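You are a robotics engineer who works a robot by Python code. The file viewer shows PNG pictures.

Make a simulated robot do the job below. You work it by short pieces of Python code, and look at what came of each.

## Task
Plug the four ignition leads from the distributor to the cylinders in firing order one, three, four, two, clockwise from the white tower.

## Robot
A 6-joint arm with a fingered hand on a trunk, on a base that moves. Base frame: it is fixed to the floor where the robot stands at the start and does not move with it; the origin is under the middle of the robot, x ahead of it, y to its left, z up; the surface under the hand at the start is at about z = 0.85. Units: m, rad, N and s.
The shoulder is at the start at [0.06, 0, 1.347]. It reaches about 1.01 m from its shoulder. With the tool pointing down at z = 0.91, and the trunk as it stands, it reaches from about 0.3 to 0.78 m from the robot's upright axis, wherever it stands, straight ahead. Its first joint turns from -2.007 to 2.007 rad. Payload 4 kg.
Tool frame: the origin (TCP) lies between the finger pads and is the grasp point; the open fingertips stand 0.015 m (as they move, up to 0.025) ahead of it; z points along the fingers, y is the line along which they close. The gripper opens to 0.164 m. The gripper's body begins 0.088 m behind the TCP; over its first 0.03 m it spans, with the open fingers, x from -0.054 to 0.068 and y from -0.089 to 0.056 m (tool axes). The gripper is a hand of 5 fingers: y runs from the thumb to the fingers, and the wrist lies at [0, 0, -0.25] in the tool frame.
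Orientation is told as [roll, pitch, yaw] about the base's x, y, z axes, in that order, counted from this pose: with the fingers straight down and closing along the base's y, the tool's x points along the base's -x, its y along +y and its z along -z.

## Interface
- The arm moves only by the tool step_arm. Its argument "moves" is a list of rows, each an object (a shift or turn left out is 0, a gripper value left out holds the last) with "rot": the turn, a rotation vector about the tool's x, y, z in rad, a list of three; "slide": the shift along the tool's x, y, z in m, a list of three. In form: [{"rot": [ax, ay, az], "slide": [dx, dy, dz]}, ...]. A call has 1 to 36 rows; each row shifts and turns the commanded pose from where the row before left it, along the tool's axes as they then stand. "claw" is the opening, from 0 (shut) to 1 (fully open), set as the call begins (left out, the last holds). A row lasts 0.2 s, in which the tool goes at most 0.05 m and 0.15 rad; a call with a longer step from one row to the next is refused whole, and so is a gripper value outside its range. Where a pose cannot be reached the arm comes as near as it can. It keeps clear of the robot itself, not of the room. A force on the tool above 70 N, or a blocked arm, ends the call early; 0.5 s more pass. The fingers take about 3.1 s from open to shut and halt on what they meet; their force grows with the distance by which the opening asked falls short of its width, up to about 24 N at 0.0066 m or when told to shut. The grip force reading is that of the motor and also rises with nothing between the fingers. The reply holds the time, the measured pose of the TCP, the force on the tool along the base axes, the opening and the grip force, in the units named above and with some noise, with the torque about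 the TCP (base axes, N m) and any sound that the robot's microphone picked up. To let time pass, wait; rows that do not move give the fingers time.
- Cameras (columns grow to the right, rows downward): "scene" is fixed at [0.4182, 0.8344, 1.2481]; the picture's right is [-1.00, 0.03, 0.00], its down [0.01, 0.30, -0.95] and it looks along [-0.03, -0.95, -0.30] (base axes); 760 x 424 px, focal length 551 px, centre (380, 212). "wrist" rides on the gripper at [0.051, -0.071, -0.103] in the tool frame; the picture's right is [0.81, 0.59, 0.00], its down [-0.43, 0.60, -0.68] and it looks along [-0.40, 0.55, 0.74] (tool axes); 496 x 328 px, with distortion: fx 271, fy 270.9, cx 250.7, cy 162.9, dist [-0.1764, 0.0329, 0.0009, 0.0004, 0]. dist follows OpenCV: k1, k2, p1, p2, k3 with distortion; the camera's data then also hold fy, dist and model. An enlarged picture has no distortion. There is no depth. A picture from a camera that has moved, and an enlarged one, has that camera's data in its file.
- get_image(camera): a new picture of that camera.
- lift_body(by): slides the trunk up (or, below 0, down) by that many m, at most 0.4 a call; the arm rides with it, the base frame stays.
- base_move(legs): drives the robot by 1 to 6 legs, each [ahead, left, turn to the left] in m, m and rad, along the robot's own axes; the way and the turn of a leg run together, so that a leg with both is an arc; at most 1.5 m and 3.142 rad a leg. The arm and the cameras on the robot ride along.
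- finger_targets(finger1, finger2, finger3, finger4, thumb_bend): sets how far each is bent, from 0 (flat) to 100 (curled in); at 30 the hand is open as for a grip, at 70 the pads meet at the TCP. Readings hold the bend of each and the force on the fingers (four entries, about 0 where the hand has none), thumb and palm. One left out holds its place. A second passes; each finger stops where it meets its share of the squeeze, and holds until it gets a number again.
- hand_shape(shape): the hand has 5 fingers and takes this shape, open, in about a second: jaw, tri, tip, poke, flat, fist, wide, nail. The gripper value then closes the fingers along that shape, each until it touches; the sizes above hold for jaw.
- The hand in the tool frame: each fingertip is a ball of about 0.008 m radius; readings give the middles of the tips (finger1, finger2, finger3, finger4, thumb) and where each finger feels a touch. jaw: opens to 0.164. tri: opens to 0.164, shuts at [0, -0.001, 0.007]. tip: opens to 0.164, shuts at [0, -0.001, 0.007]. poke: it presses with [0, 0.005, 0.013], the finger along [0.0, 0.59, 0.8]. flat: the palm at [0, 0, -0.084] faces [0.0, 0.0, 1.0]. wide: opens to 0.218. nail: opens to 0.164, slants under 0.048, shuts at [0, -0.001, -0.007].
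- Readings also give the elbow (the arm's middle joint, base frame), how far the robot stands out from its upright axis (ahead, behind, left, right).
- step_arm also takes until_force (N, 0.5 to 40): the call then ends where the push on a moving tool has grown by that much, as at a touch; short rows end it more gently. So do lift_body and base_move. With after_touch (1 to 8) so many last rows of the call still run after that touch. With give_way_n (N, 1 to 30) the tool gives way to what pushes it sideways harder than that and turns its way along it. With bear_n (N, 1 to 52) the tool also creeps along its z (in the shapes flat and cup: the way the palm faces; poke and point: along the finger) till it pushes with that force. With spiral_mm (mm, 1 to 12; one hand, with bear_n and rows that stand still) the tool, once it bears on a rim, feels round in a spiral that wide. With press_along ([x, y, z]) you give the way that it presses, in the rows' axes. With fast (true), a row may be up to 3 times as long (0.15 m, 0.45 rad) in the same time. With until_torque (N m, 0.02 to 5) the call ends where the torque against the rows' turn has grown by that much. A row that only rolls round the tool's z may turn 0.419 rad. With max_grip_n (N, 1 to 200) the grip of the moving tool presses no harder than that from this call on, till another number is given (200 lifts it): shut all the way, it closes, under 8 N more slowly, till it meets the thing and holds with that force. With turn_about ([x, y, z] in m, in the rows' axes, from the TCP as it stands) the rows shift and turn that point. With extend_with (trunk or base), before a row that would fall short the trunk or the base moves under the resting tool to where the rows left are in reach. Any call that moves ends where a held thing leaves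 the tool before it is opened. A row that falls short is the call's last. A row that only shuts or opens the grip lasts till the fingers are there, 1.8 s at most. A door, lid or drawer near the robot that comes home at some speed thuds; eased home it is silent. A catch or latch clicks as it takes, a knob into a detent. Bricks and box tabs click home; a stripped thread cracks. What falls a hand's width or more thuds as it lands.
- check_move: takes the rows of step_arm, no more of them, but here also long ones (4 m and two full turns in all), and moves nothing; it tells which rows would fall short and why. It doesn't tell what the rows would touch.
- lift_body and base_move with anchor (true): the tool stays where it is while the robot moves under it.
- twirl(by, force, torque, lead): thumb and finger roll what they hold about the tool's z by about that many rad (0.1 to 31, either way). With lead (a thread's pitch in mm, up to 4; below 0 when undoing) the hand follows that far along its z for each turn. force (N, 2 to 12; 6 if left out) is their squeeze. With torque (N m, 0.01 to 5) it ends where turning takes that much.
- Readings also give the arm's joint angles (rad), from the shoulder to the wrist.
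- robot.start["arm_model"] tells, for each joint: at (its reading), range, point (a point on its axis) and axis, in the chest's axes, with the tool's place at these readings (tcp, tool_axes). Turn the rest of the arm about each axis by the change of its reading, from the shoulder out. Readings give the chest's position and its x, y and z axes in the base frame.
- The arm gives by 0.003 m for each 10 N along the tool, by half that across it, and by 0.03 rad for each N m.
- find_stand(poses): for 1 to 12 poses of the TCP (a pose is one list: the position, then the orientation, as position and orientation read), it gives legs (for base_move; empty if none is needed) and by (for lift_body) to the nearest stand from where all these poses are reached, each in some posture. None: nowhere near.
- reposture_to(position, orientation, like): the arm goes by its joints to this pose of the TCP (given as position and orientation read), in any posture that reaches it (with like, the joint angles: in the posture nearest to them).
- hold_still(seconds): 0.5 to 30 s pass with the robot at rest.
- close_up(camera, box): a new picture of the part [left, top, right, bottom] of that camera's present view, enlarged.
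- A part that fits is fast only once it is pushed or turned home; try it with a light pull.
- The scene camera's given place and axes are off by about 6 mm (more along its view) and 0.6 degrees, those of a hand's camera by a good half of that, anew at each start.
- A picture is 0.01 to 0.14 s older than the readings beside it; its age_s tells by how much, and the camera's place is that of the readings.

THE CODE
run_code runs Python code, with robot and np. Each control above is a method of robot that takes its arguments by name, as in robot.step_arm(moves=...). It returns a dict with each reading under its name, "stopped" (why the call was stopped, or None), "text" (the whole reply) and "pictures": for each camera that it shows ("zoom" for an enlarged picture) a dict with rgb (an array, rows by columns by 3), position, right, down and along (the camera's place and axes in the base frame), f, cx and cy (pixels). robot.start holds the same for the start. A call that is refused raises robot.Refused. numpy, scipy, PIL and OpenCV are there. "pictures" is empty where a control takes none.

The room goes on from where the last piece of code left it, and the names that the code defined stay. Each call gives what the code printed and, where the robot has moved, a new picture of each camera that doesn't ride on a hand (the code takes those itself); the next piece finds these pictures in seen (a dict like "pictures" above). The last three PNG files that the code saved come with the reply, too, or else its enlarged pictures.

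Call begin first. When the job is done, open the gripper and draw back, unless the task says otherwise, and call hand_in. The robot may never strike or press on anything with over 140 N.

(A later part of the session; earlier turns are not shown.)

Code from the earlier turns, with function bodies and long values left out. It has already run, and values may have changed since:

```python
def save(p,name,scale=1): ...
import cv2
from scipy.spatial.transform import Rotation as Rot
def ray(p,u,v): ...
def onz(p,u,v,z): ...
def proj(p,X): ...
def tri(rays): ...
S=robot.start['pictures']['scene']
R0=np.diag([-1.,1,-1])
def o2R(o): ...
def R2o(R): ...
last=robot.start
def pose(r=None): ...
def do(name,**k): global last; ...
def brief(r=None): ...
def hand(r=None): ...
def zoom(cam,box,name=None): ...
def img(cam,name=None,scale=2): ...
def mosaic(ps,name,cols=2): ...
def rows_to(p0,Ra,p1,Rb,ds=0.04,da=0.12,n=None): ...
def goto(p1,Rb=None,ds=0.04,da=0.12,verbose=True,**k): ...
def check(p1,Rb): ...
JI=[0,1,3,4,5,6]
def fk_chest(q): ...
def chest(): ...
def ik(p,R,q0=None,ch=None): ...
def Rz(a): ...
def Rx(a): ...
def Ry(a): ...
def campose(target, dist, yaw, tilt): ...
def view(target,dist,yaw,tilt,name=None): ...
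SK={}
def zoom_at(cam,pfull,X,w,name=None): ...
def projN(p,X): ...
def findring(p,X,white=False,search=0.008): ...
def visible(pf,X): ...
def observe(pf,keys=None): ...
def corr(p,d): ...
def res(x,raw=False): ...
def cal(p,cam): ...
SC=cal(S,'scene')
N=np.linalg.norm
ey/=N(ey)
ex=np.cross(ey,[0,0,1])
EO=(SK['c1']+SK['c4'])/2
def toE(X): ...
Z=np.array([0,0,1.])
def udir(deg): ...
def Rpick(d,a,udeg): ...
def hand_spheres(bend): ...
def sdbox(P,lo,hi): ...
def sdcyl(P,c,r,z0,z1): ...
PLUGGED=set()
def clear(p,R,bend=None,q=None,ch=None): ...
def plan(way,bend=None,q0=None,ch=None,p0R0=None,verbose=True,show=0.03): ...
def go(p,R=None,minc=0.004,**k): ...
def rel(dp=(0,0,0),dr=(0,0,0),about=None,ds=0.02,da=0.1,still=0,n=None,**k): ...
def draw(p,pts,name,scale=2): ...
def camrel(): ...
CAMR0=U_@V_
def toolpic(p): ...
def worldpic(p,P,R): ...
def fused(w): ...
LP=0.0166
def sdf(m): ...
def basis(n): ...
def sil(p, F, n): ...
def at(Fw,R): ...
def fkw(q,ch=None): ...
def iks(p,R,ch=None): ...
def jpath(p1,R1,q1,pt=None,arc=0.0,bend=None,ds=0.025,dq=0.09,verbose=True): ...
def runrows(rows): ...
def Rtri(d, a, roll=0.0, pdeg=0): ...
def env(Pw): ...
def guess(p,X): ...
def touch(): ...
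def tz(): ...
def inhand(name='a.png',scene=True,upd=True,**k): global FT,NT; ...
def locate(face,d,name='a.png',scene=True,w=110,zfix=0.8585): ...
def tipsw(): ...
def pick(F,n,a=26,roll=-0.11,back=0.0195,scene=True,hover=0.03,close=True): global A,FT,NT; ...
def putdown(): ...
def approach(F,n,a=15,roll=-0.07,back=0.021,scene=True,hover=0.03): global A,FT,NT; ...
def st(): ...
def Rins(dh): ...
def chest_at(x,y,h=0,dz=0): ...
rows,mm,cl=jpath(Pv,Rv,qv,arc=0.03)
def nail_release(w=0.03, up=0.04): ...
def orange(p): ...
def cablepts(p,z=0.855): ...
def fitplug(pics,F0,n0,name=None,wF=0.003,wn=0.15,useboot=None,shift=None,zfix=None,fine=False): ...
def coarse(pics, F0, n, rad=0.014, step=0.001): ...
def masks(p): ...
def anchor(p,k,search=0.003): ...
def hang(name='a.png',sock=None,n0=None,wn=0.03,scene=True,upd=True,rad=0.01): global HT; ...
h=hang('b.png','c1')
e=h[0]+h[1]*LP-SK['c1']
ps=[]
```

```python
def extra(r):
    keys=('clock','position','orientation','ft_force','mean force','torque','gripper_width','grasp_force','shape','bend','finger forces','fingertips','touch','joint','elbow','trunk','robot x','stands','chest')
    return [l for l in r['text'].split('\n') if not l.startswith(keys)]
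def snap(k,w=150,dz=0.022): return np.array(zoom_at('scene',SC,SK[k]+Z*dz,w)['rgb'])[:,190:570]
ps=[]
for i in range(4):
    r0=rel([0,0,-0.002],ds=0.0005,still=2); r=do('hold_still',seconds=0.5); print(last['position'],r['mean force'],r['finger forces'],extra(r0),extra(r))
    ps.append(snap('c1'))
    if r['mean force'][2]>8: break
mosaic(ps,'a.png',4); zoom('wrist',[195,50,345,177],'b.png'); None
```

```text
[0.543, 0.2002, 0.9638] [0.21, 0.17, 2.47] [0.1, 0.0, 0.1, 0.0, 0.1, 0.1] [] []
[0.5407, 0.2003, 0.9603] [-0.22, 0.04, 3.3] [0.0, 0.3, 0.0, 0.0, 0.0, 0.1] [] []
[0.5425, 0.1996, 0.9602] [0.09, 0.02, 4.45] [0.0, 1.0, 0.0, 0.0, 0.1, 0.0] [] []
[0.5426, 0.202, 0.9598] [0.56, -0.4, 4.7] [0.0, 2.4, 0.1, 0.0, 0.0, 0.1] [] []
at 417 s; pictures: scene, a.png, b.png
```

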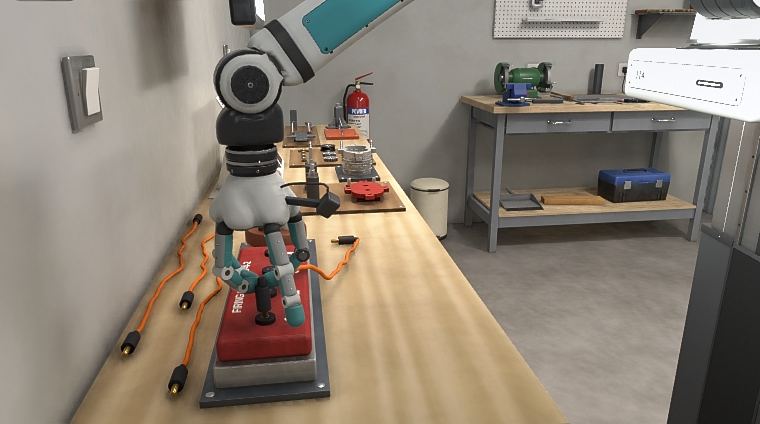

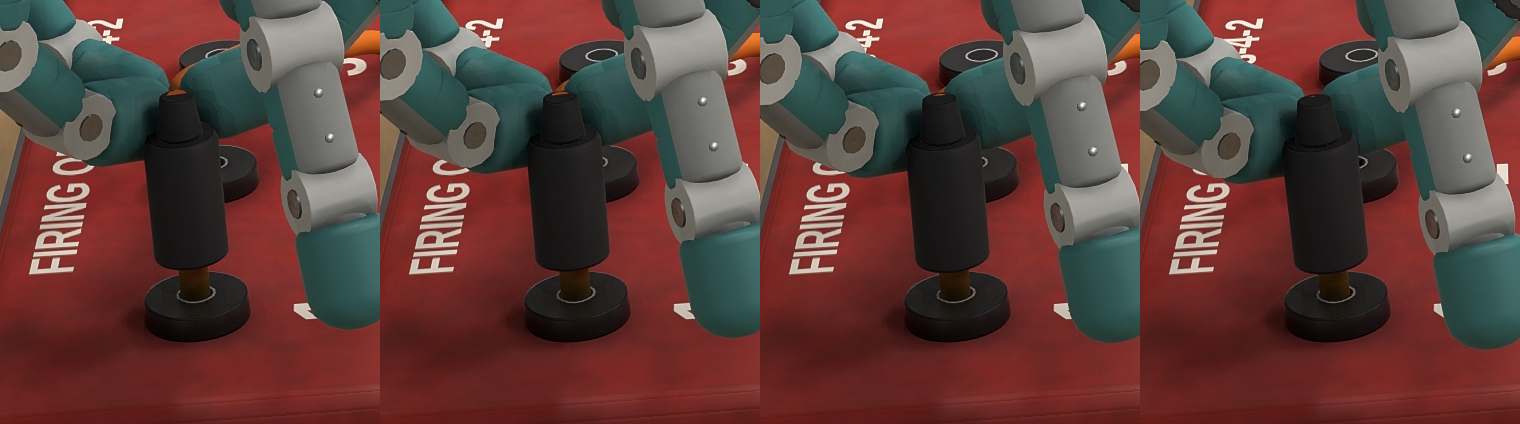

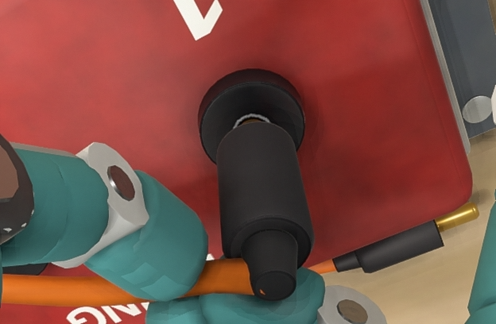

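```python
ps=[]
for i in range(3):
    r0=rel([0,0,0.003],ds=0.001,still=2); r=do('hold_still',seconds=0.5); print(last['position'],r['mean force'],r['finger forces'])
    if r['mean force'][2]<0.3: break
ps.append(snap('c1'))
do('step_arm',moves=[{}]*4,claw=0.012/0.164); st(); ps.append(snap('c1'))
do('step_arm',moves=[{}]*4,claw=0.027/0.164); st(); ps.append(snap('c1'))
do('hold_still',seconds=2); ps.append(snap('c1'))
mosaic(ps,'a.png',4); zoom('wrist',[195,50,345,177],'b.png'); None
```

```text
[0.5426, 0.2013, 0.9599] [0.62, 0.04, 2.3] [0.0, 1.4, 0.1, 0.1, 0.0, 0.0]
[0.5416, 0.201, 0.9622] [-0.01, -0.28, 0.5] [0.1, 0.4, 0.1, 0.0, 0.0, 0.0]
[0.5431, 0.2001, 0.9641] [-0.23, -0.05, -1.24] [0.1, 0.0, 0.0, 0.0, 0.0, 0.1]
F [-0.31, 0.03, 0.46] bend [0.0, 72.0, 73.0, 0.0, 61.0] ff [0.0, 0.2, 0.0, 0.0, 0.0, 0.1] tips [[0.0088, 0.0116, -0.0069], [-0.0079, 0.0101, -0.0064], [0.0004, -0.0137, -0.0061]]
[]
F [-0.13, -0.13, -0.3] bend [0.0, 69.0, 70.0, 0.0, 57.0] ff [0.0, 0.0, 0.1, 0.0, 0.0, 0.1] tips [[0.0133, 0.0168, -0.0062], [-0.0133, 0.0168, -0.0071], [0.0002, -0.0221, -0.0082]]
[]
at 428 s; pictures: scene, a.png, b.png
```

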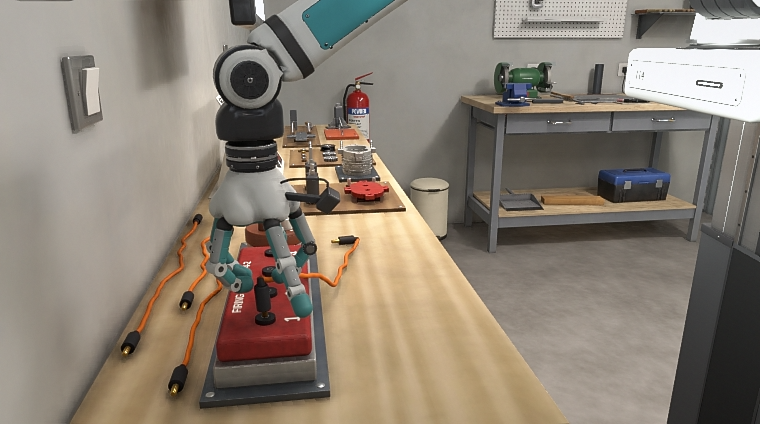

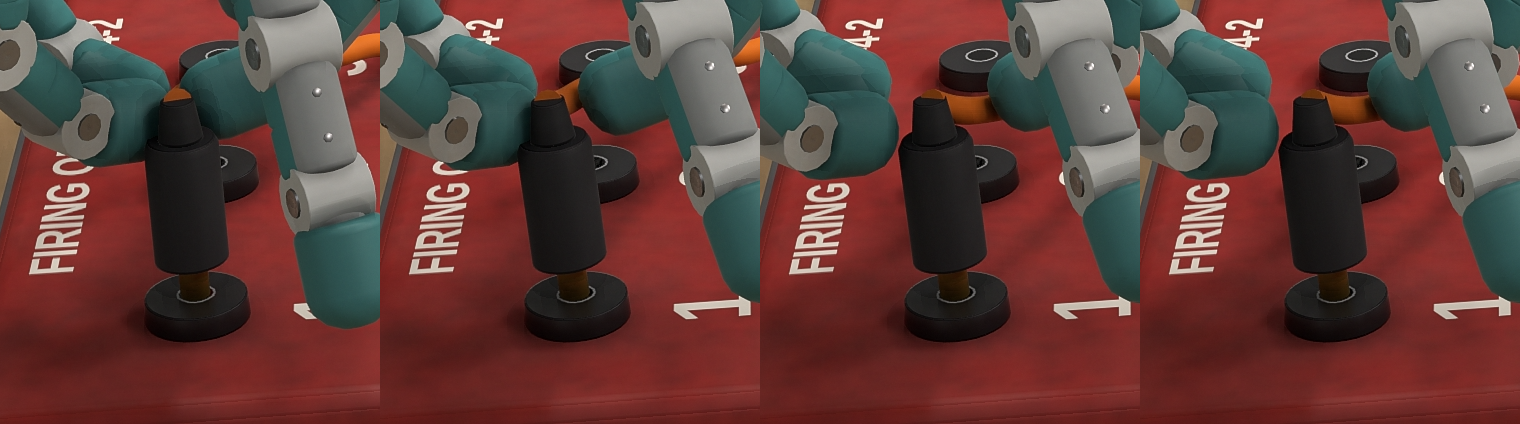

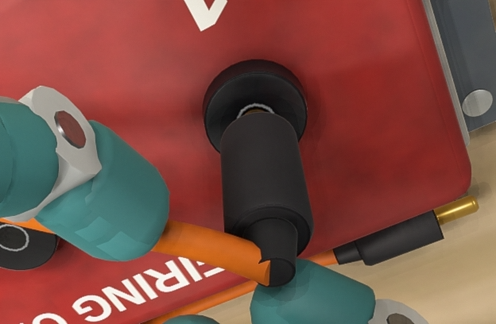

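```python
do('step_arm',moves=[{}]*3,claw=0.040/0.164); st()
P,R=fused(img('wrist')); 
rel([SK['c1'][0]-P[0],SK['c1'][1]-P[1],0],ds=0.004); rel([0,0,0.951-P[2]],ds=0.003,still=2); st()
ps=[snap('c1')]; w1=zoom('wrist',[175,70,325,197])
do('step_arm',moves=[{}]*6,claw=0,max_grip_n=200); st()
ps.append(snap('c1')); w2=zoom('wrist',[175,70,325,197])
mosaic(ps+[w1,w2],'a.png',4); print(last['fingertips'])
```

```text
F [0.07, -0.13, -0.19] bend [0.0, 65.0, 65.0, 0.0, 54.0] ff [0.0, 0.1, 0.0, 0.0, 0.0, 0.0] tips [[0.0164, 0.0222, -0.0076], [-0.0152, 0.022, -0.0063], [0.0004, -0.0279, -0.0071]]
[]
F [0.11, -0.27, 0.06] bend [0.0, 65.0, 65.0, 0.0, 54.0] ff [0.0, 0.0, 0.1, 0.0, 0.0, 0.0] tips [[0.0164, 0.0222, -0.0076], [-0.0152, 0.022, -0.0063], [0.0004, -0.0279, -0.0071]]
[]
F [2.36, 0.11, 0.42] bend [26.0, 73.0, 73.0, 27.0, 61.0] ff [0.0, 12.7, 13.7, 0.0, 18.3, 0.1] tips [[0.0077, 0.0112, -0.0085], [-0.0094, 0.0106, -0.0085], [0.0001, -0.0139, -0.0079]]
['touch: [-, [0.0038, 0.0079, -0.0026], [-0.0037, 0.0078, -0.0023], -, [0.0008, -0.0082, -0.0061]]']
[[0.0903, -0.0294, 0.0054], [0.0077, 0.0112, -0.0085], [-0.0094, 0.0106, -0.0085], [-0.0883, -0.0291, 0.0048], [0.0001, -0.0139, -0.0079]]
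at 437 s; pictures: scene, a.png
```

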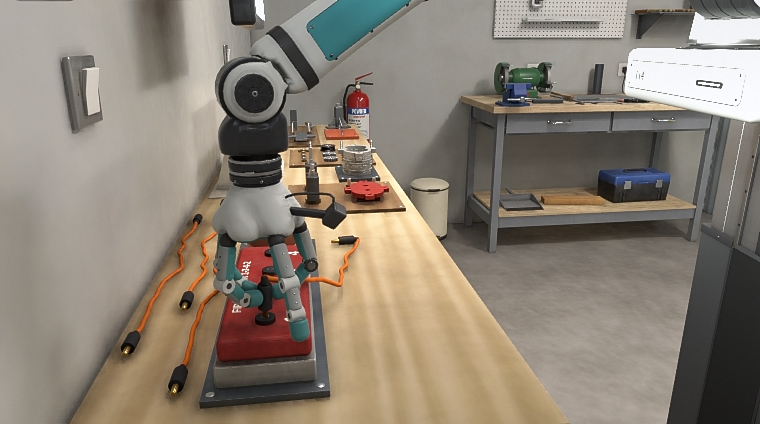

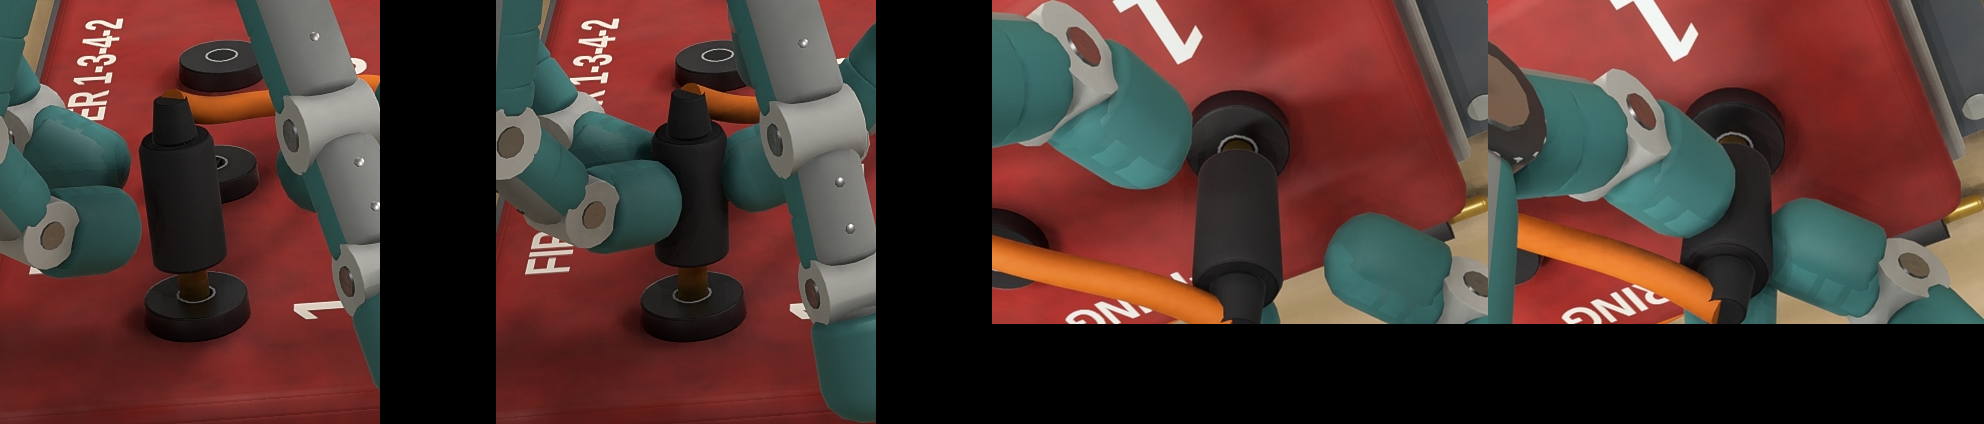

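```python
ps=[]
for i in range(10):
    r0=rel([0,0,-0.002],ds=0.001,still=2); r=do('hold_still',seconds=0.5); print(last['position'],r['mean force'],r['finger forces'],extra(r0),extra(r))
    ps.append(snap('c1'))
    if r['mean force'][2]>16: break
mosaic(ps,'a.png',5)
```

```text
[0.5345, 0.2199, 0.9512] [2.37, 0.04, 3.1] [0.1, 13.1, 14.9, 0.0, 19.3, 0.0] [] []
[0.5352, 0.2193, 0.9483] [2.44, 0.62, 2.71] [0.0, 13.6, 15.0, 0.0, 19.4, 0.1] [] []
[0.5346, 0.2195, 0.9464] [2.68, 0.04, 3.01] [0.1, 14.1, 15.0, 0.0, 18.4, 0.1] [] []
[0.5357, 0.2184, 0.9457] [1.96, 0.9, 3.99] [0.0, 14.7, 14.7, 0.0, 18.6, 0.0] [] []
[0.535, 0.2205, 0.9452] [1.31, -0.46, 6.88] [0.0, 14.1, 15.8, 0.0, 20.4, 0.1] [] []
[0.5366, 0.2203, 0.9428] [1.38, 0.7, 9.24] [0.0, 16.0, 16.1, 0.0, 21.5, 0.0] [] []
[0.5364, 0.2206, 0.9431] [0.05, 0.79, 11.41] [0.0, 16.6, 16.5, 0.0, 22.9, 0.1] [] []
[0.535, 0.2207, 0.9401] [1.13, -0.46, 11.91] [0.1, 16.4, 16.8, 0.0, 22.0, 0.0] [] []
[0.536, 0.2197, 0.939] [0.53, 0.46, 11.47] [0.0, 17.1, 16.5, 0.0, 21.6, 0.0] ['heard: snap'] []
[0.536, 0.2198, 0.9388] [1.28, -1.61, 14.23] [0.0, 17.3, 17.5, 0.0, 22.7, 0.0] [] []
at 451 s; pictures: scene, a.png
```

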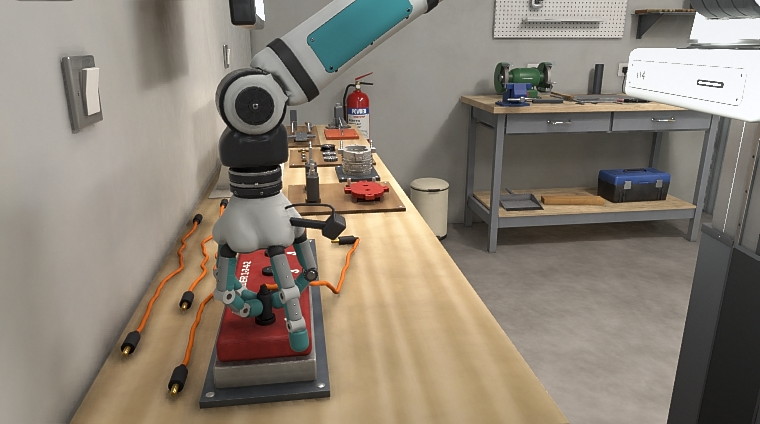

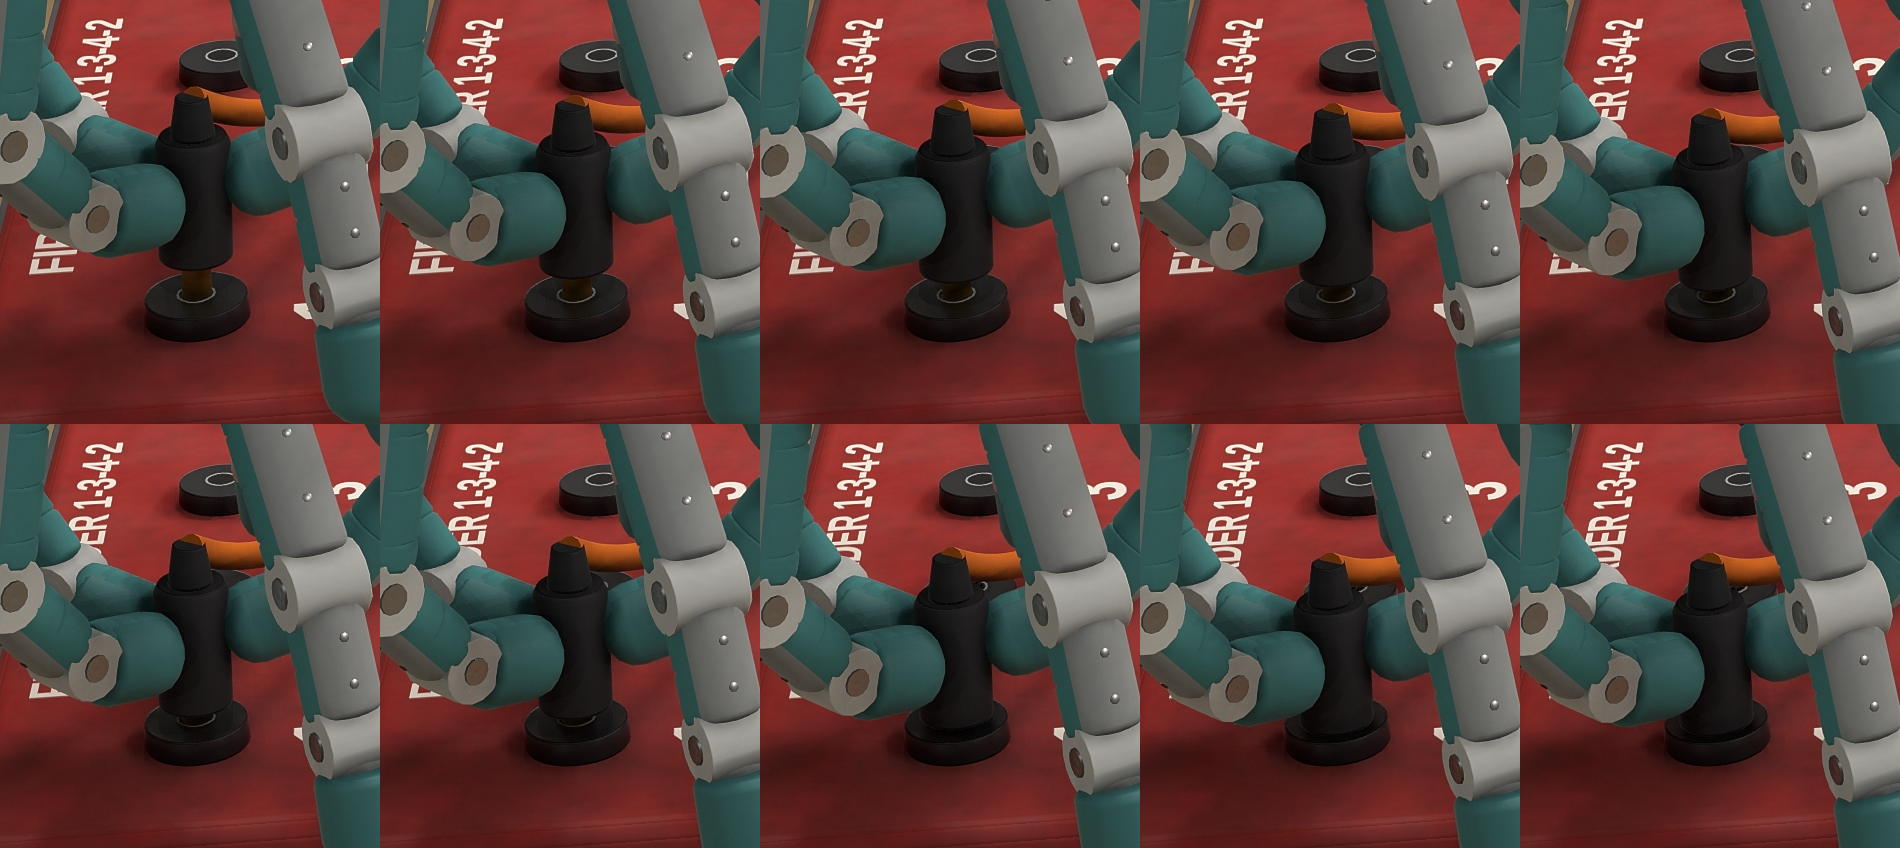

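```python
r0=rel([0,0,-0.002],ds=0.001,still=2); r=do('hold_still',seconds=0.5); print(last['position'],r['mean force'],extra(r0))
r0=rel([0,0,0.007],ds=0.001,still=2); r=do('hold_still',seconds=0.5); print(last['position'],r['mean force'],extra(r0))
r0=do('step_arm',moves=[{}]*4,claw=0.042/0.164); print(extra(r0)); st()
r0=rel([0,0,0.07],ds=0.008); print(extra(r0))
a=zoom_at('scene',SC,SK['c1']+Z*0.022,126)
F,n,info=fitplug([cal(a,'scene')],SK['c1'].copy(),-Z,'a.png',fine=True); print((F-SK['c1'])*1e3,n)
PLUGGED.add('c1')
```

```text
[0.5352, 0.22, 0.9389] [0.34, -1.49, 18.06] []
[0.5349, 0.2199, 0.9394] [4.12, -0.92, 4.46] []
[]
F [-0.22, -0.29, -0.18] bend [0.0, 65.0, 64.0, 0.0, 53.0] ff [0.0, 0.0, 0.0, 0.1, 0.0, 0.0] tips [[0.0168, 0.0227, -0.0072], [-0.0167, 0.0239, -0.008], [-0.0003, -0.0288, -0.0082]]
[]
[]
[ 0.2595 -2.1051  2.6708] [ 0.0659 -0.2994 -0.9518]
at 461 s; pictures: scene, a.png
```

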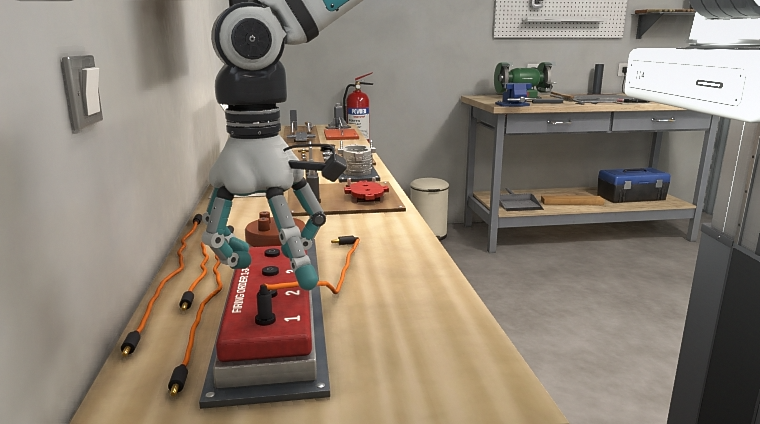

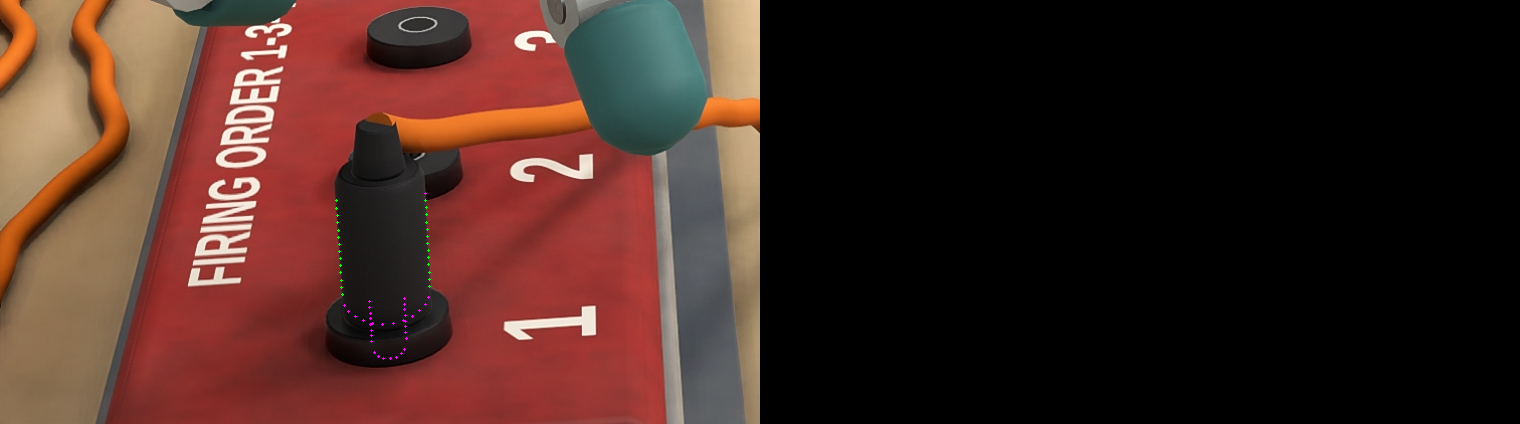

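```python
go([0.55,0.1,1.1],verbose=False)
r=do('base_move',legs=[[0.2,-0.05,0]],anchor=True); brief(); print(last['robot x, y, heading'])
do('hand_shape',shape='flat')
def fromE(x,y,z=0.0): return EO+ex*x+ey*y+Z*z
def look(target,dist,yaw,tilt,name=None):
    P,R=campose(target,dist,yaw,tilt); go(P,R,verbose=False,minc=0.01); do('hold_still',seconds=0.5)
    w=img('wrist',name); P,R=fused(w); return worldpic(w,P,R)
for yaw in(-0.8,-1.2,-1.6):
    P,R=campose(fromE(0.14,0.03,0.86),0.36,yaw,0.25); print(yaw); plan([(P,R)],show=0.05)
```

```text
t 466.9 stop None pos [0.5497, 0.1039, 1.0999] ori [-0.008, 0.001, -1.319] F [0.5, -0.3, -0.2] w 0.0414 gf 0.1 q [-0.302, 0.539, 0.0, 1.88, 0.005, 0.726, 0.047]
[-0.0011, -0.0514, -0.002]
-0.8
[0.639 0.146 1.081] q [-0.31  0.96  1.2   0.04  1.23 -0.48] margin 0.19 err 0.0 min|q6| 0.82 {'wall': (-0.0234, 'wrist'), 'switch': (-0.0158, 'wrist')}
-1.2
[0.64  0.164 1.081] q [-0.3   0.95  1.21  0.14  1.19 -0.14] margin 0.22 err 0.0 min|q6| 0.81 {'wall': (-0.0221, 'wrist'), 'switch': (-0.0154, 'wrist')}
-1.6
[0.647 0.18  1.081] q [-0.29  0.94  1.24  0.23  1.12  0.21] margin 0.29 err 0.0 min|q6| 0.79 {'wall': (-0.0184, 'wrist'), 'switch': (-0.0144, 'wrist')}
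at 468 s; pictures: scene
```

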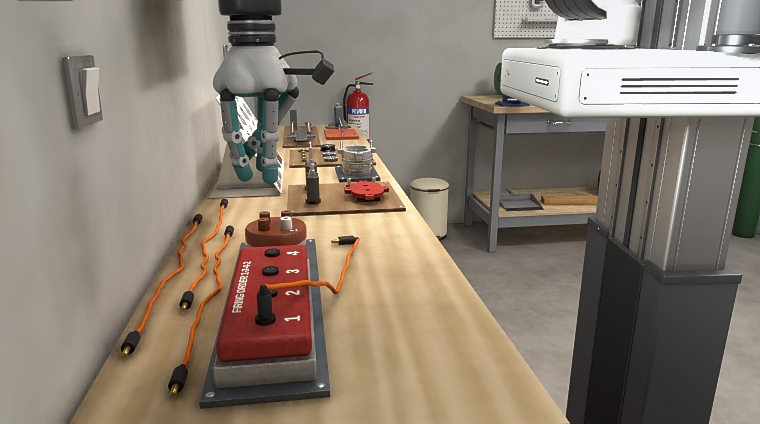

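```python
hand()
do('hand_shape',shape='jaw'); do('hold_still',seconds=1)
yawE=np.arctan2(ex[1],ex[0])
Rl=Rz(yawE-np.radians(54))@R0; print(Rl@CAMR0[:,2])
V=[]
for i,yy in enumerate([0.04,-0.22,-0.47]):
    go(fromE(0.065,yy,1.05),Rl,verbose=False,minc=0.01); do('hold_still',seconds=0.5)
    w=img('wrist','abc'[i]+'.png'); P,R=fused(w); V.append(worldpic(w,P,R))
```

```text
bend [53.0, 58.0, 58.0, 56.0, 79.0] ff [0.1, 0.0, 0.0, 0.0, 0.0, 0.0] tips [[0.0322, -0.0064, 0.0168], [0.0149, 0.0206, 0.0154], [-0.0143, 0.0234, 0.0152], [-0.029, -0.0031, 0.017], [0.0006, 0.0245, -0.0097]]
[ 0.6747  0.075  -0.7343]
t 475.8 stop stopped in row 3: the arm was blocked (hand on something outside); the commanded pose is now the measured one pos [0.6424, -0.1566, 1.0506] ori [-0.001, 0.007, -0.824] F [0.4, 0.1, -0.3] w 0.1628 gf 0.1 q [0.185, 0.801, 0.0, 1.569, 0.005, 0.777, -0.934]
   err 0.1968 0.0105
at 476 s; pictures: scene, a.png, b.png, c.png
```

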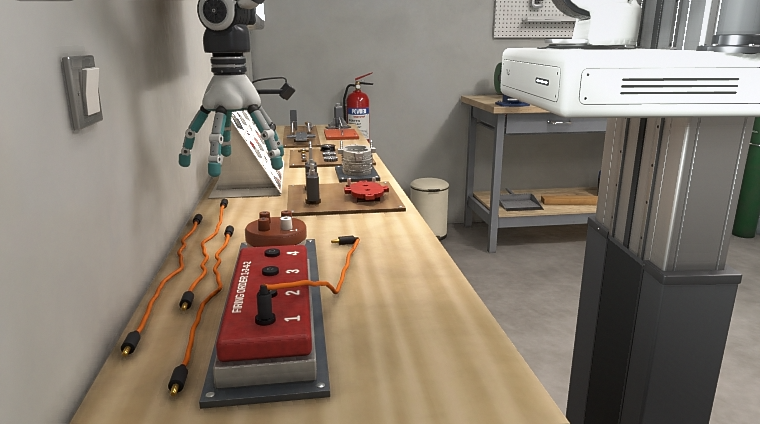

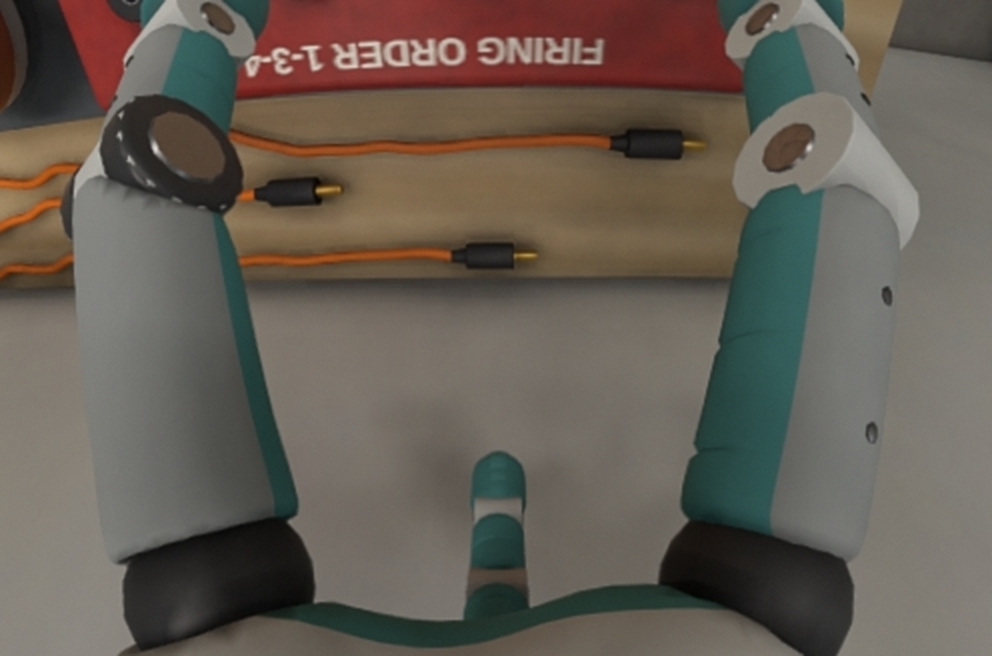

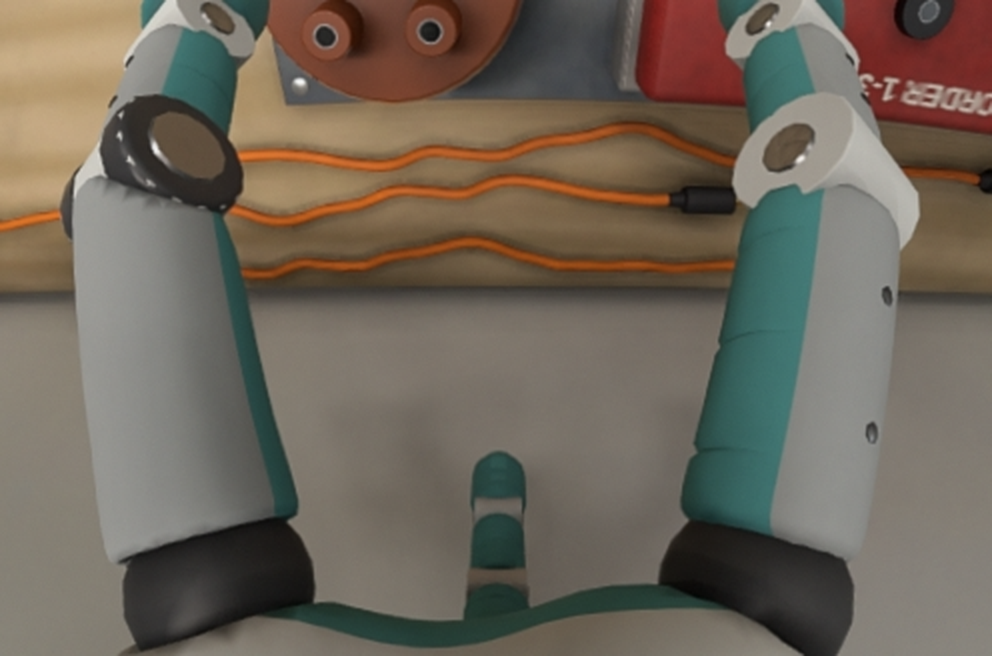

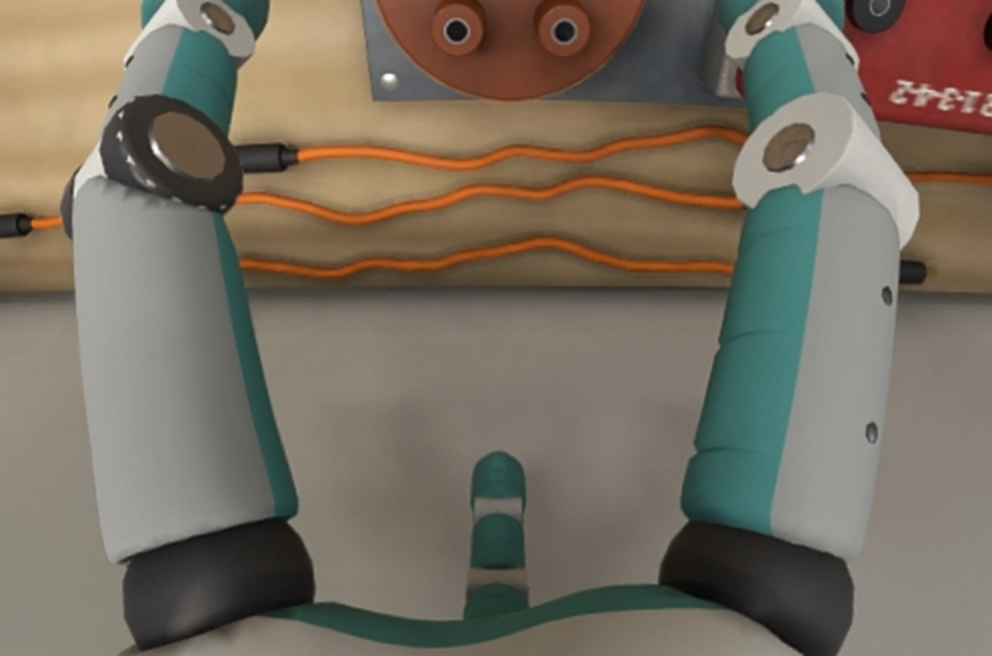

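```python
print(toE(pose()[0]))
a=zoom('scene',[180,0,306,70])
goto(fromE(0.03,-0.17,1.04),ds=0.01)
b=zoom('scene',[180,0,306,70])
old=cv2.resize(np.array(S['rgb'])[0:70,180:306].astype(np.uint8),(760,424),interpolation=cv2.INTER_CUBIC)
new=cv2.resize(np.array(img('scene')['rgb'])[0:70,180:306].astype(np.uint8),(760,424),interpolation=cv2.INTER_CUBIC)
mosaic([a,b,old,new],'a.png')
```

```text
[ 0.0647 -0.2734  1.0505]
t 478.8 stop None pos [0.5955, -0.0595, 1.0403] ori [-0.001, 0.005, -0.825] F [-1.1, 0.3, 0.6] w 0.1628 gf 0.0 q [0.019, 0.705, 0.0, 1.787, 0.005, 0.651, -0.768]
   err 0.0019 0.002
at 479 s; pictures: scene, a.png
```

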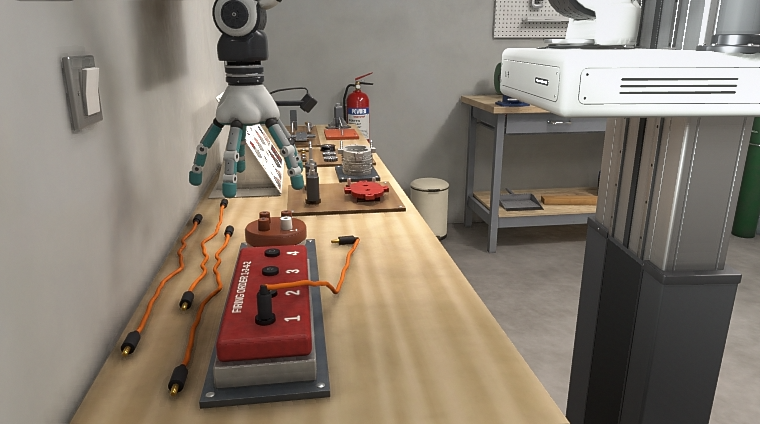

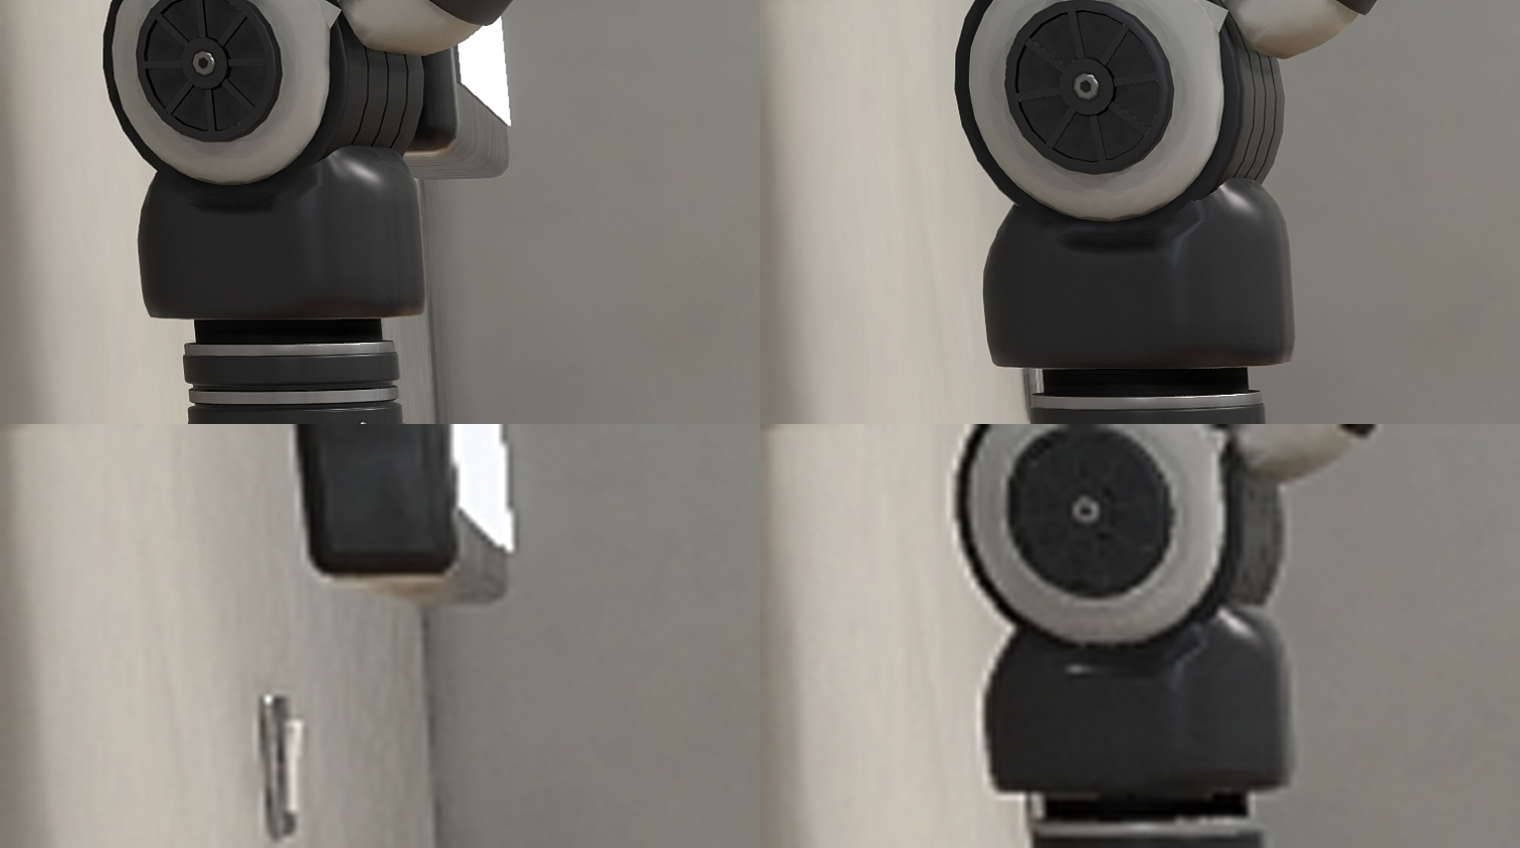

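```python
def onwall(p,u,v,xw=0.2):
    o,d=ray(p,u,v); t=(xw-(o-EO)@ex)/(d@ex); return toE(o+d*t)
print(onwall(SC,231,22),onwall(SC,226,55),onwall(SC,63,57),onwall(SC,72,130),onwall(SC,88,56))
Ru=Rot.from_rotvec(-ey*0.95).as_matrix()@Rl; print(Ru@CAMR0[:,2])
Pu=fromE(-0.05,-0.2,1.13)
sol=iks(Pu,Ru); print(sol)
go(fromE(-0.05,-0.17,1.1),verbose=False)
qf=[q for q in sol if q[5]<0][0]
rows,mm,cl=jpath(Pu,Ru,qf); print(robot.check_move(moves=rows[:36])['text'])
```

```text
[ 0.2    -1.6618  1.3258] [ 0.2    -1.4081  1.2039] [0.2    0.0727 1.2343] [0.2    0.0807 1.1558] [ 0.2    -0.0038  1.2335]
[0.9861 0.1096 0.1251]
[]
Traceback (most recent call last):
  File "code71", line 9, in <module>
    qf=[q for q in sol if q[5]<0][0]
       ~~~~~~~~~~~~~~~~~~~~~~~~~~^^^
IndexError: list index out of range
at 480 s; pictures: scene
```

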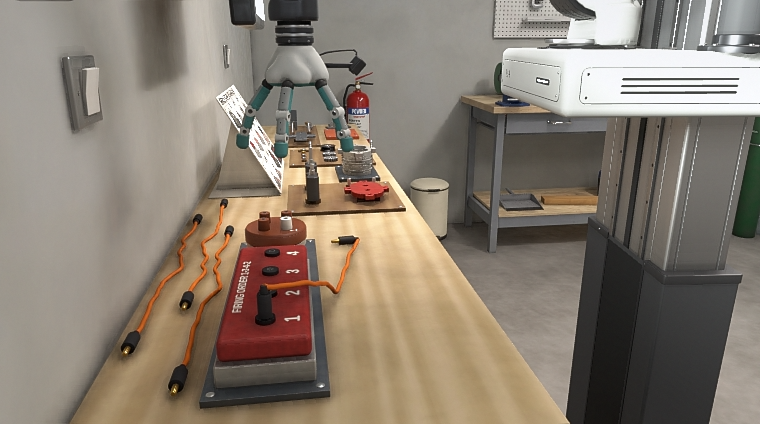

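```python
for tl in(0.7,0.95,1.2):
  for E in[(-0.08,-0.3,1.2),(-0.05,-0.3,1.3),(-0.08,-0.4,1.3),(-0.1,-0.4,1.4)]:
    Ru=Rot.from_rotvec(-ey*tl).as_matrix()@Rl; print(tl,E,[np.round(q[JI],2) for q in iks(fromE(*E),Ru) if q[5]<0.5 and abs(q[4])<1.8])
```

```text
0.7 (-0.08, -0.3, 1.2) [array([ 0.54,  0.06,  2.46, -1.64, -0.4 ,  0.49]), array([ 0.54,  0.06,  2.46,  1.5 ,  0.4 , -2.65])]
0.7 (-0.05, -0.3, 1.3) [array([ 0.49, -0.1 ,  2.32,  0.89,  0.49, -1.94])]
0.7 (-0.08, -0.4, 1.3) []
0.7 (-0.1, -0.4, 1.4) []
0.95 (-0.08, -0.3, 1.2) []
0.95 (-0.05, -0.3, 1.3) [array([ 0.56, -0.11,  2.46, -1.51, -0.54,  0.43])]
0.95 (-0.08, -0.4, 1.3) [array([ 0.83,  0.03,  2.31, -1.7 , -0.73,  0.44])]
0.95 (-0.1, -0.4, 1.4) []
1.2 (-0.08, -0.3, 1.2) []
1.2 (-0.05, -0.3, 1.3) [array([ 0.63, -0.02,  2.56, -1.05, -0.81, -0.07])]
1.2 (-0.08, -0.4, 1.3) [array([ 0.9 ,  0.12,  2.39, -1.34, -0.95,  0.04])]
1.2 (-0.1, -0.4, 1.4) [array([ 0.95, -0.13,  2.34, -1.59, -0.95,  0.4 ])]
at 480 s; pictures: none, as the robot has not moved
```

```python
do('base_move',legs=[[-0.3,0,0]]); print(last['robot x, y, heading'])
Ru=Rot.from_rotvec(-ey*0.9).as_matrix()@Rl; Pu=fromE(-0.22,-0.2,1.3)
sol=iks(Pu,Ru); print(sol)
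qf=min(sol,key=lambda q:N((q-np.array(last['joint angles']))[4:]))
rows,mm,cl=jpath(Pu,Ru,qf); print(robot.check_move(moves=rows[:36])['text'])
if mm>0.02:
    runrows(rows); do('finger_targets',finger1=0,finger2=0,finger3=0,finger4=0,thumb_bend=0); do('hold_still',seconds=1)
    w=img('wrist','a.png'); P,R=fused(w); WU=worldpic(w,P,R); print(toE(WU['position']),WU['along'])
```

```text
[-0.2997, -0.0526, -0.008]
[array([ 0.2187,  0.0965,  0.    ,  2.2017, -1.4569, -0.2621,  0.6133])]
rows 25 margin 0.28 {}
every row is in reach
fingertips at the last pose, as now bent (base frame): [[0.305, -0.068, 1.24], [0.363, -0.028, 1.318], [0.409, -0.11, 1.367], [0.381, -0.199, 1.318], [0.315, -0.173, 1.24]]
t 487.4 stop None pos [0.3509, -0.1165, 1.3003] ori [0.799, -0.477, -1.044] F [0.2, 0.0, 0.1] w 0.1628 gf 0.0 q [0.216, 0.094, 0.0, 2.197, -1.475, -0.257, 0.641]
[-0.3615 -0.1981  1.2958] [0.992  0.1    0.0774]
at 489 s; pictures: scene, a.png
```

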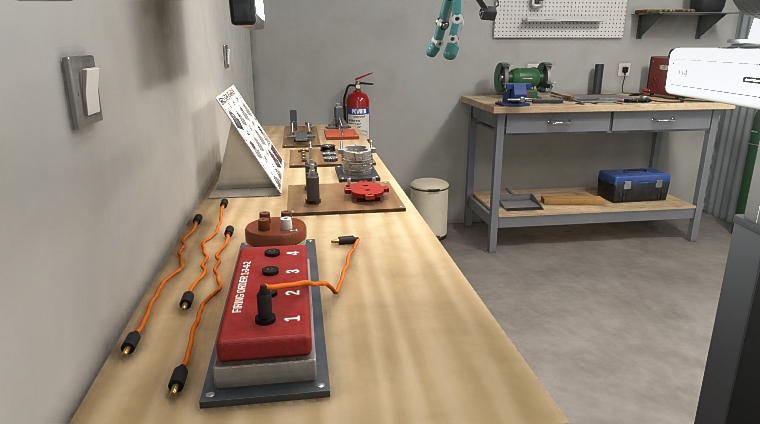

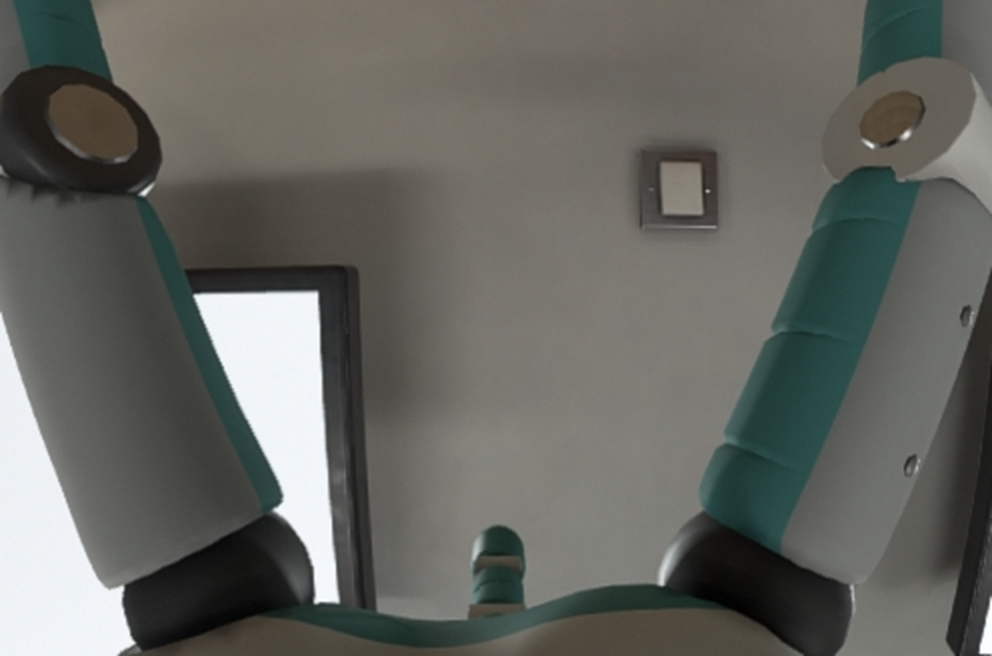

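```python
for a in[(345,266),(358,268)]:
    for b in[(256,25),(231,24)]:
        X,e=tri([ray(WU,a[0]/2,a[1]/2),ray(SC,*b)]); print(a,b,toE(X),e[0])
print(onwall(WU,641/2,150/2),onwall(WU,718/2,230/2),onwall(WU,960/2,640/2),onwall(WU,985/2,300/2))
z=zoom('wrist',[130,110,230,176],'a.png'); zoom('scene',[215,0,295,45],'b.png'); None
```

```text
(345, 266) (256, 25) [ 0.0162 -0.3125  1.2804] 0.001766614488770258
(345, 266) (231, 24) [ 0.0606 -0.3259  1.2805] 4.493706391628837e-05
(358, 268) (256, 25) [ 0.0157 -0.3029  1.2811] 0.002688009268672231
(358, 268) (231, 24) [ 0.0595 -0.315   1.2813] 0.0010907377575008201
[ 0.2    -0.0574  1.1558] [0.2    0.0256 1.2385] [0.2    0.4164 1.7687] [0.2    0.3822 1.3096]
at 489 s; pictures: a.png, b.png
```

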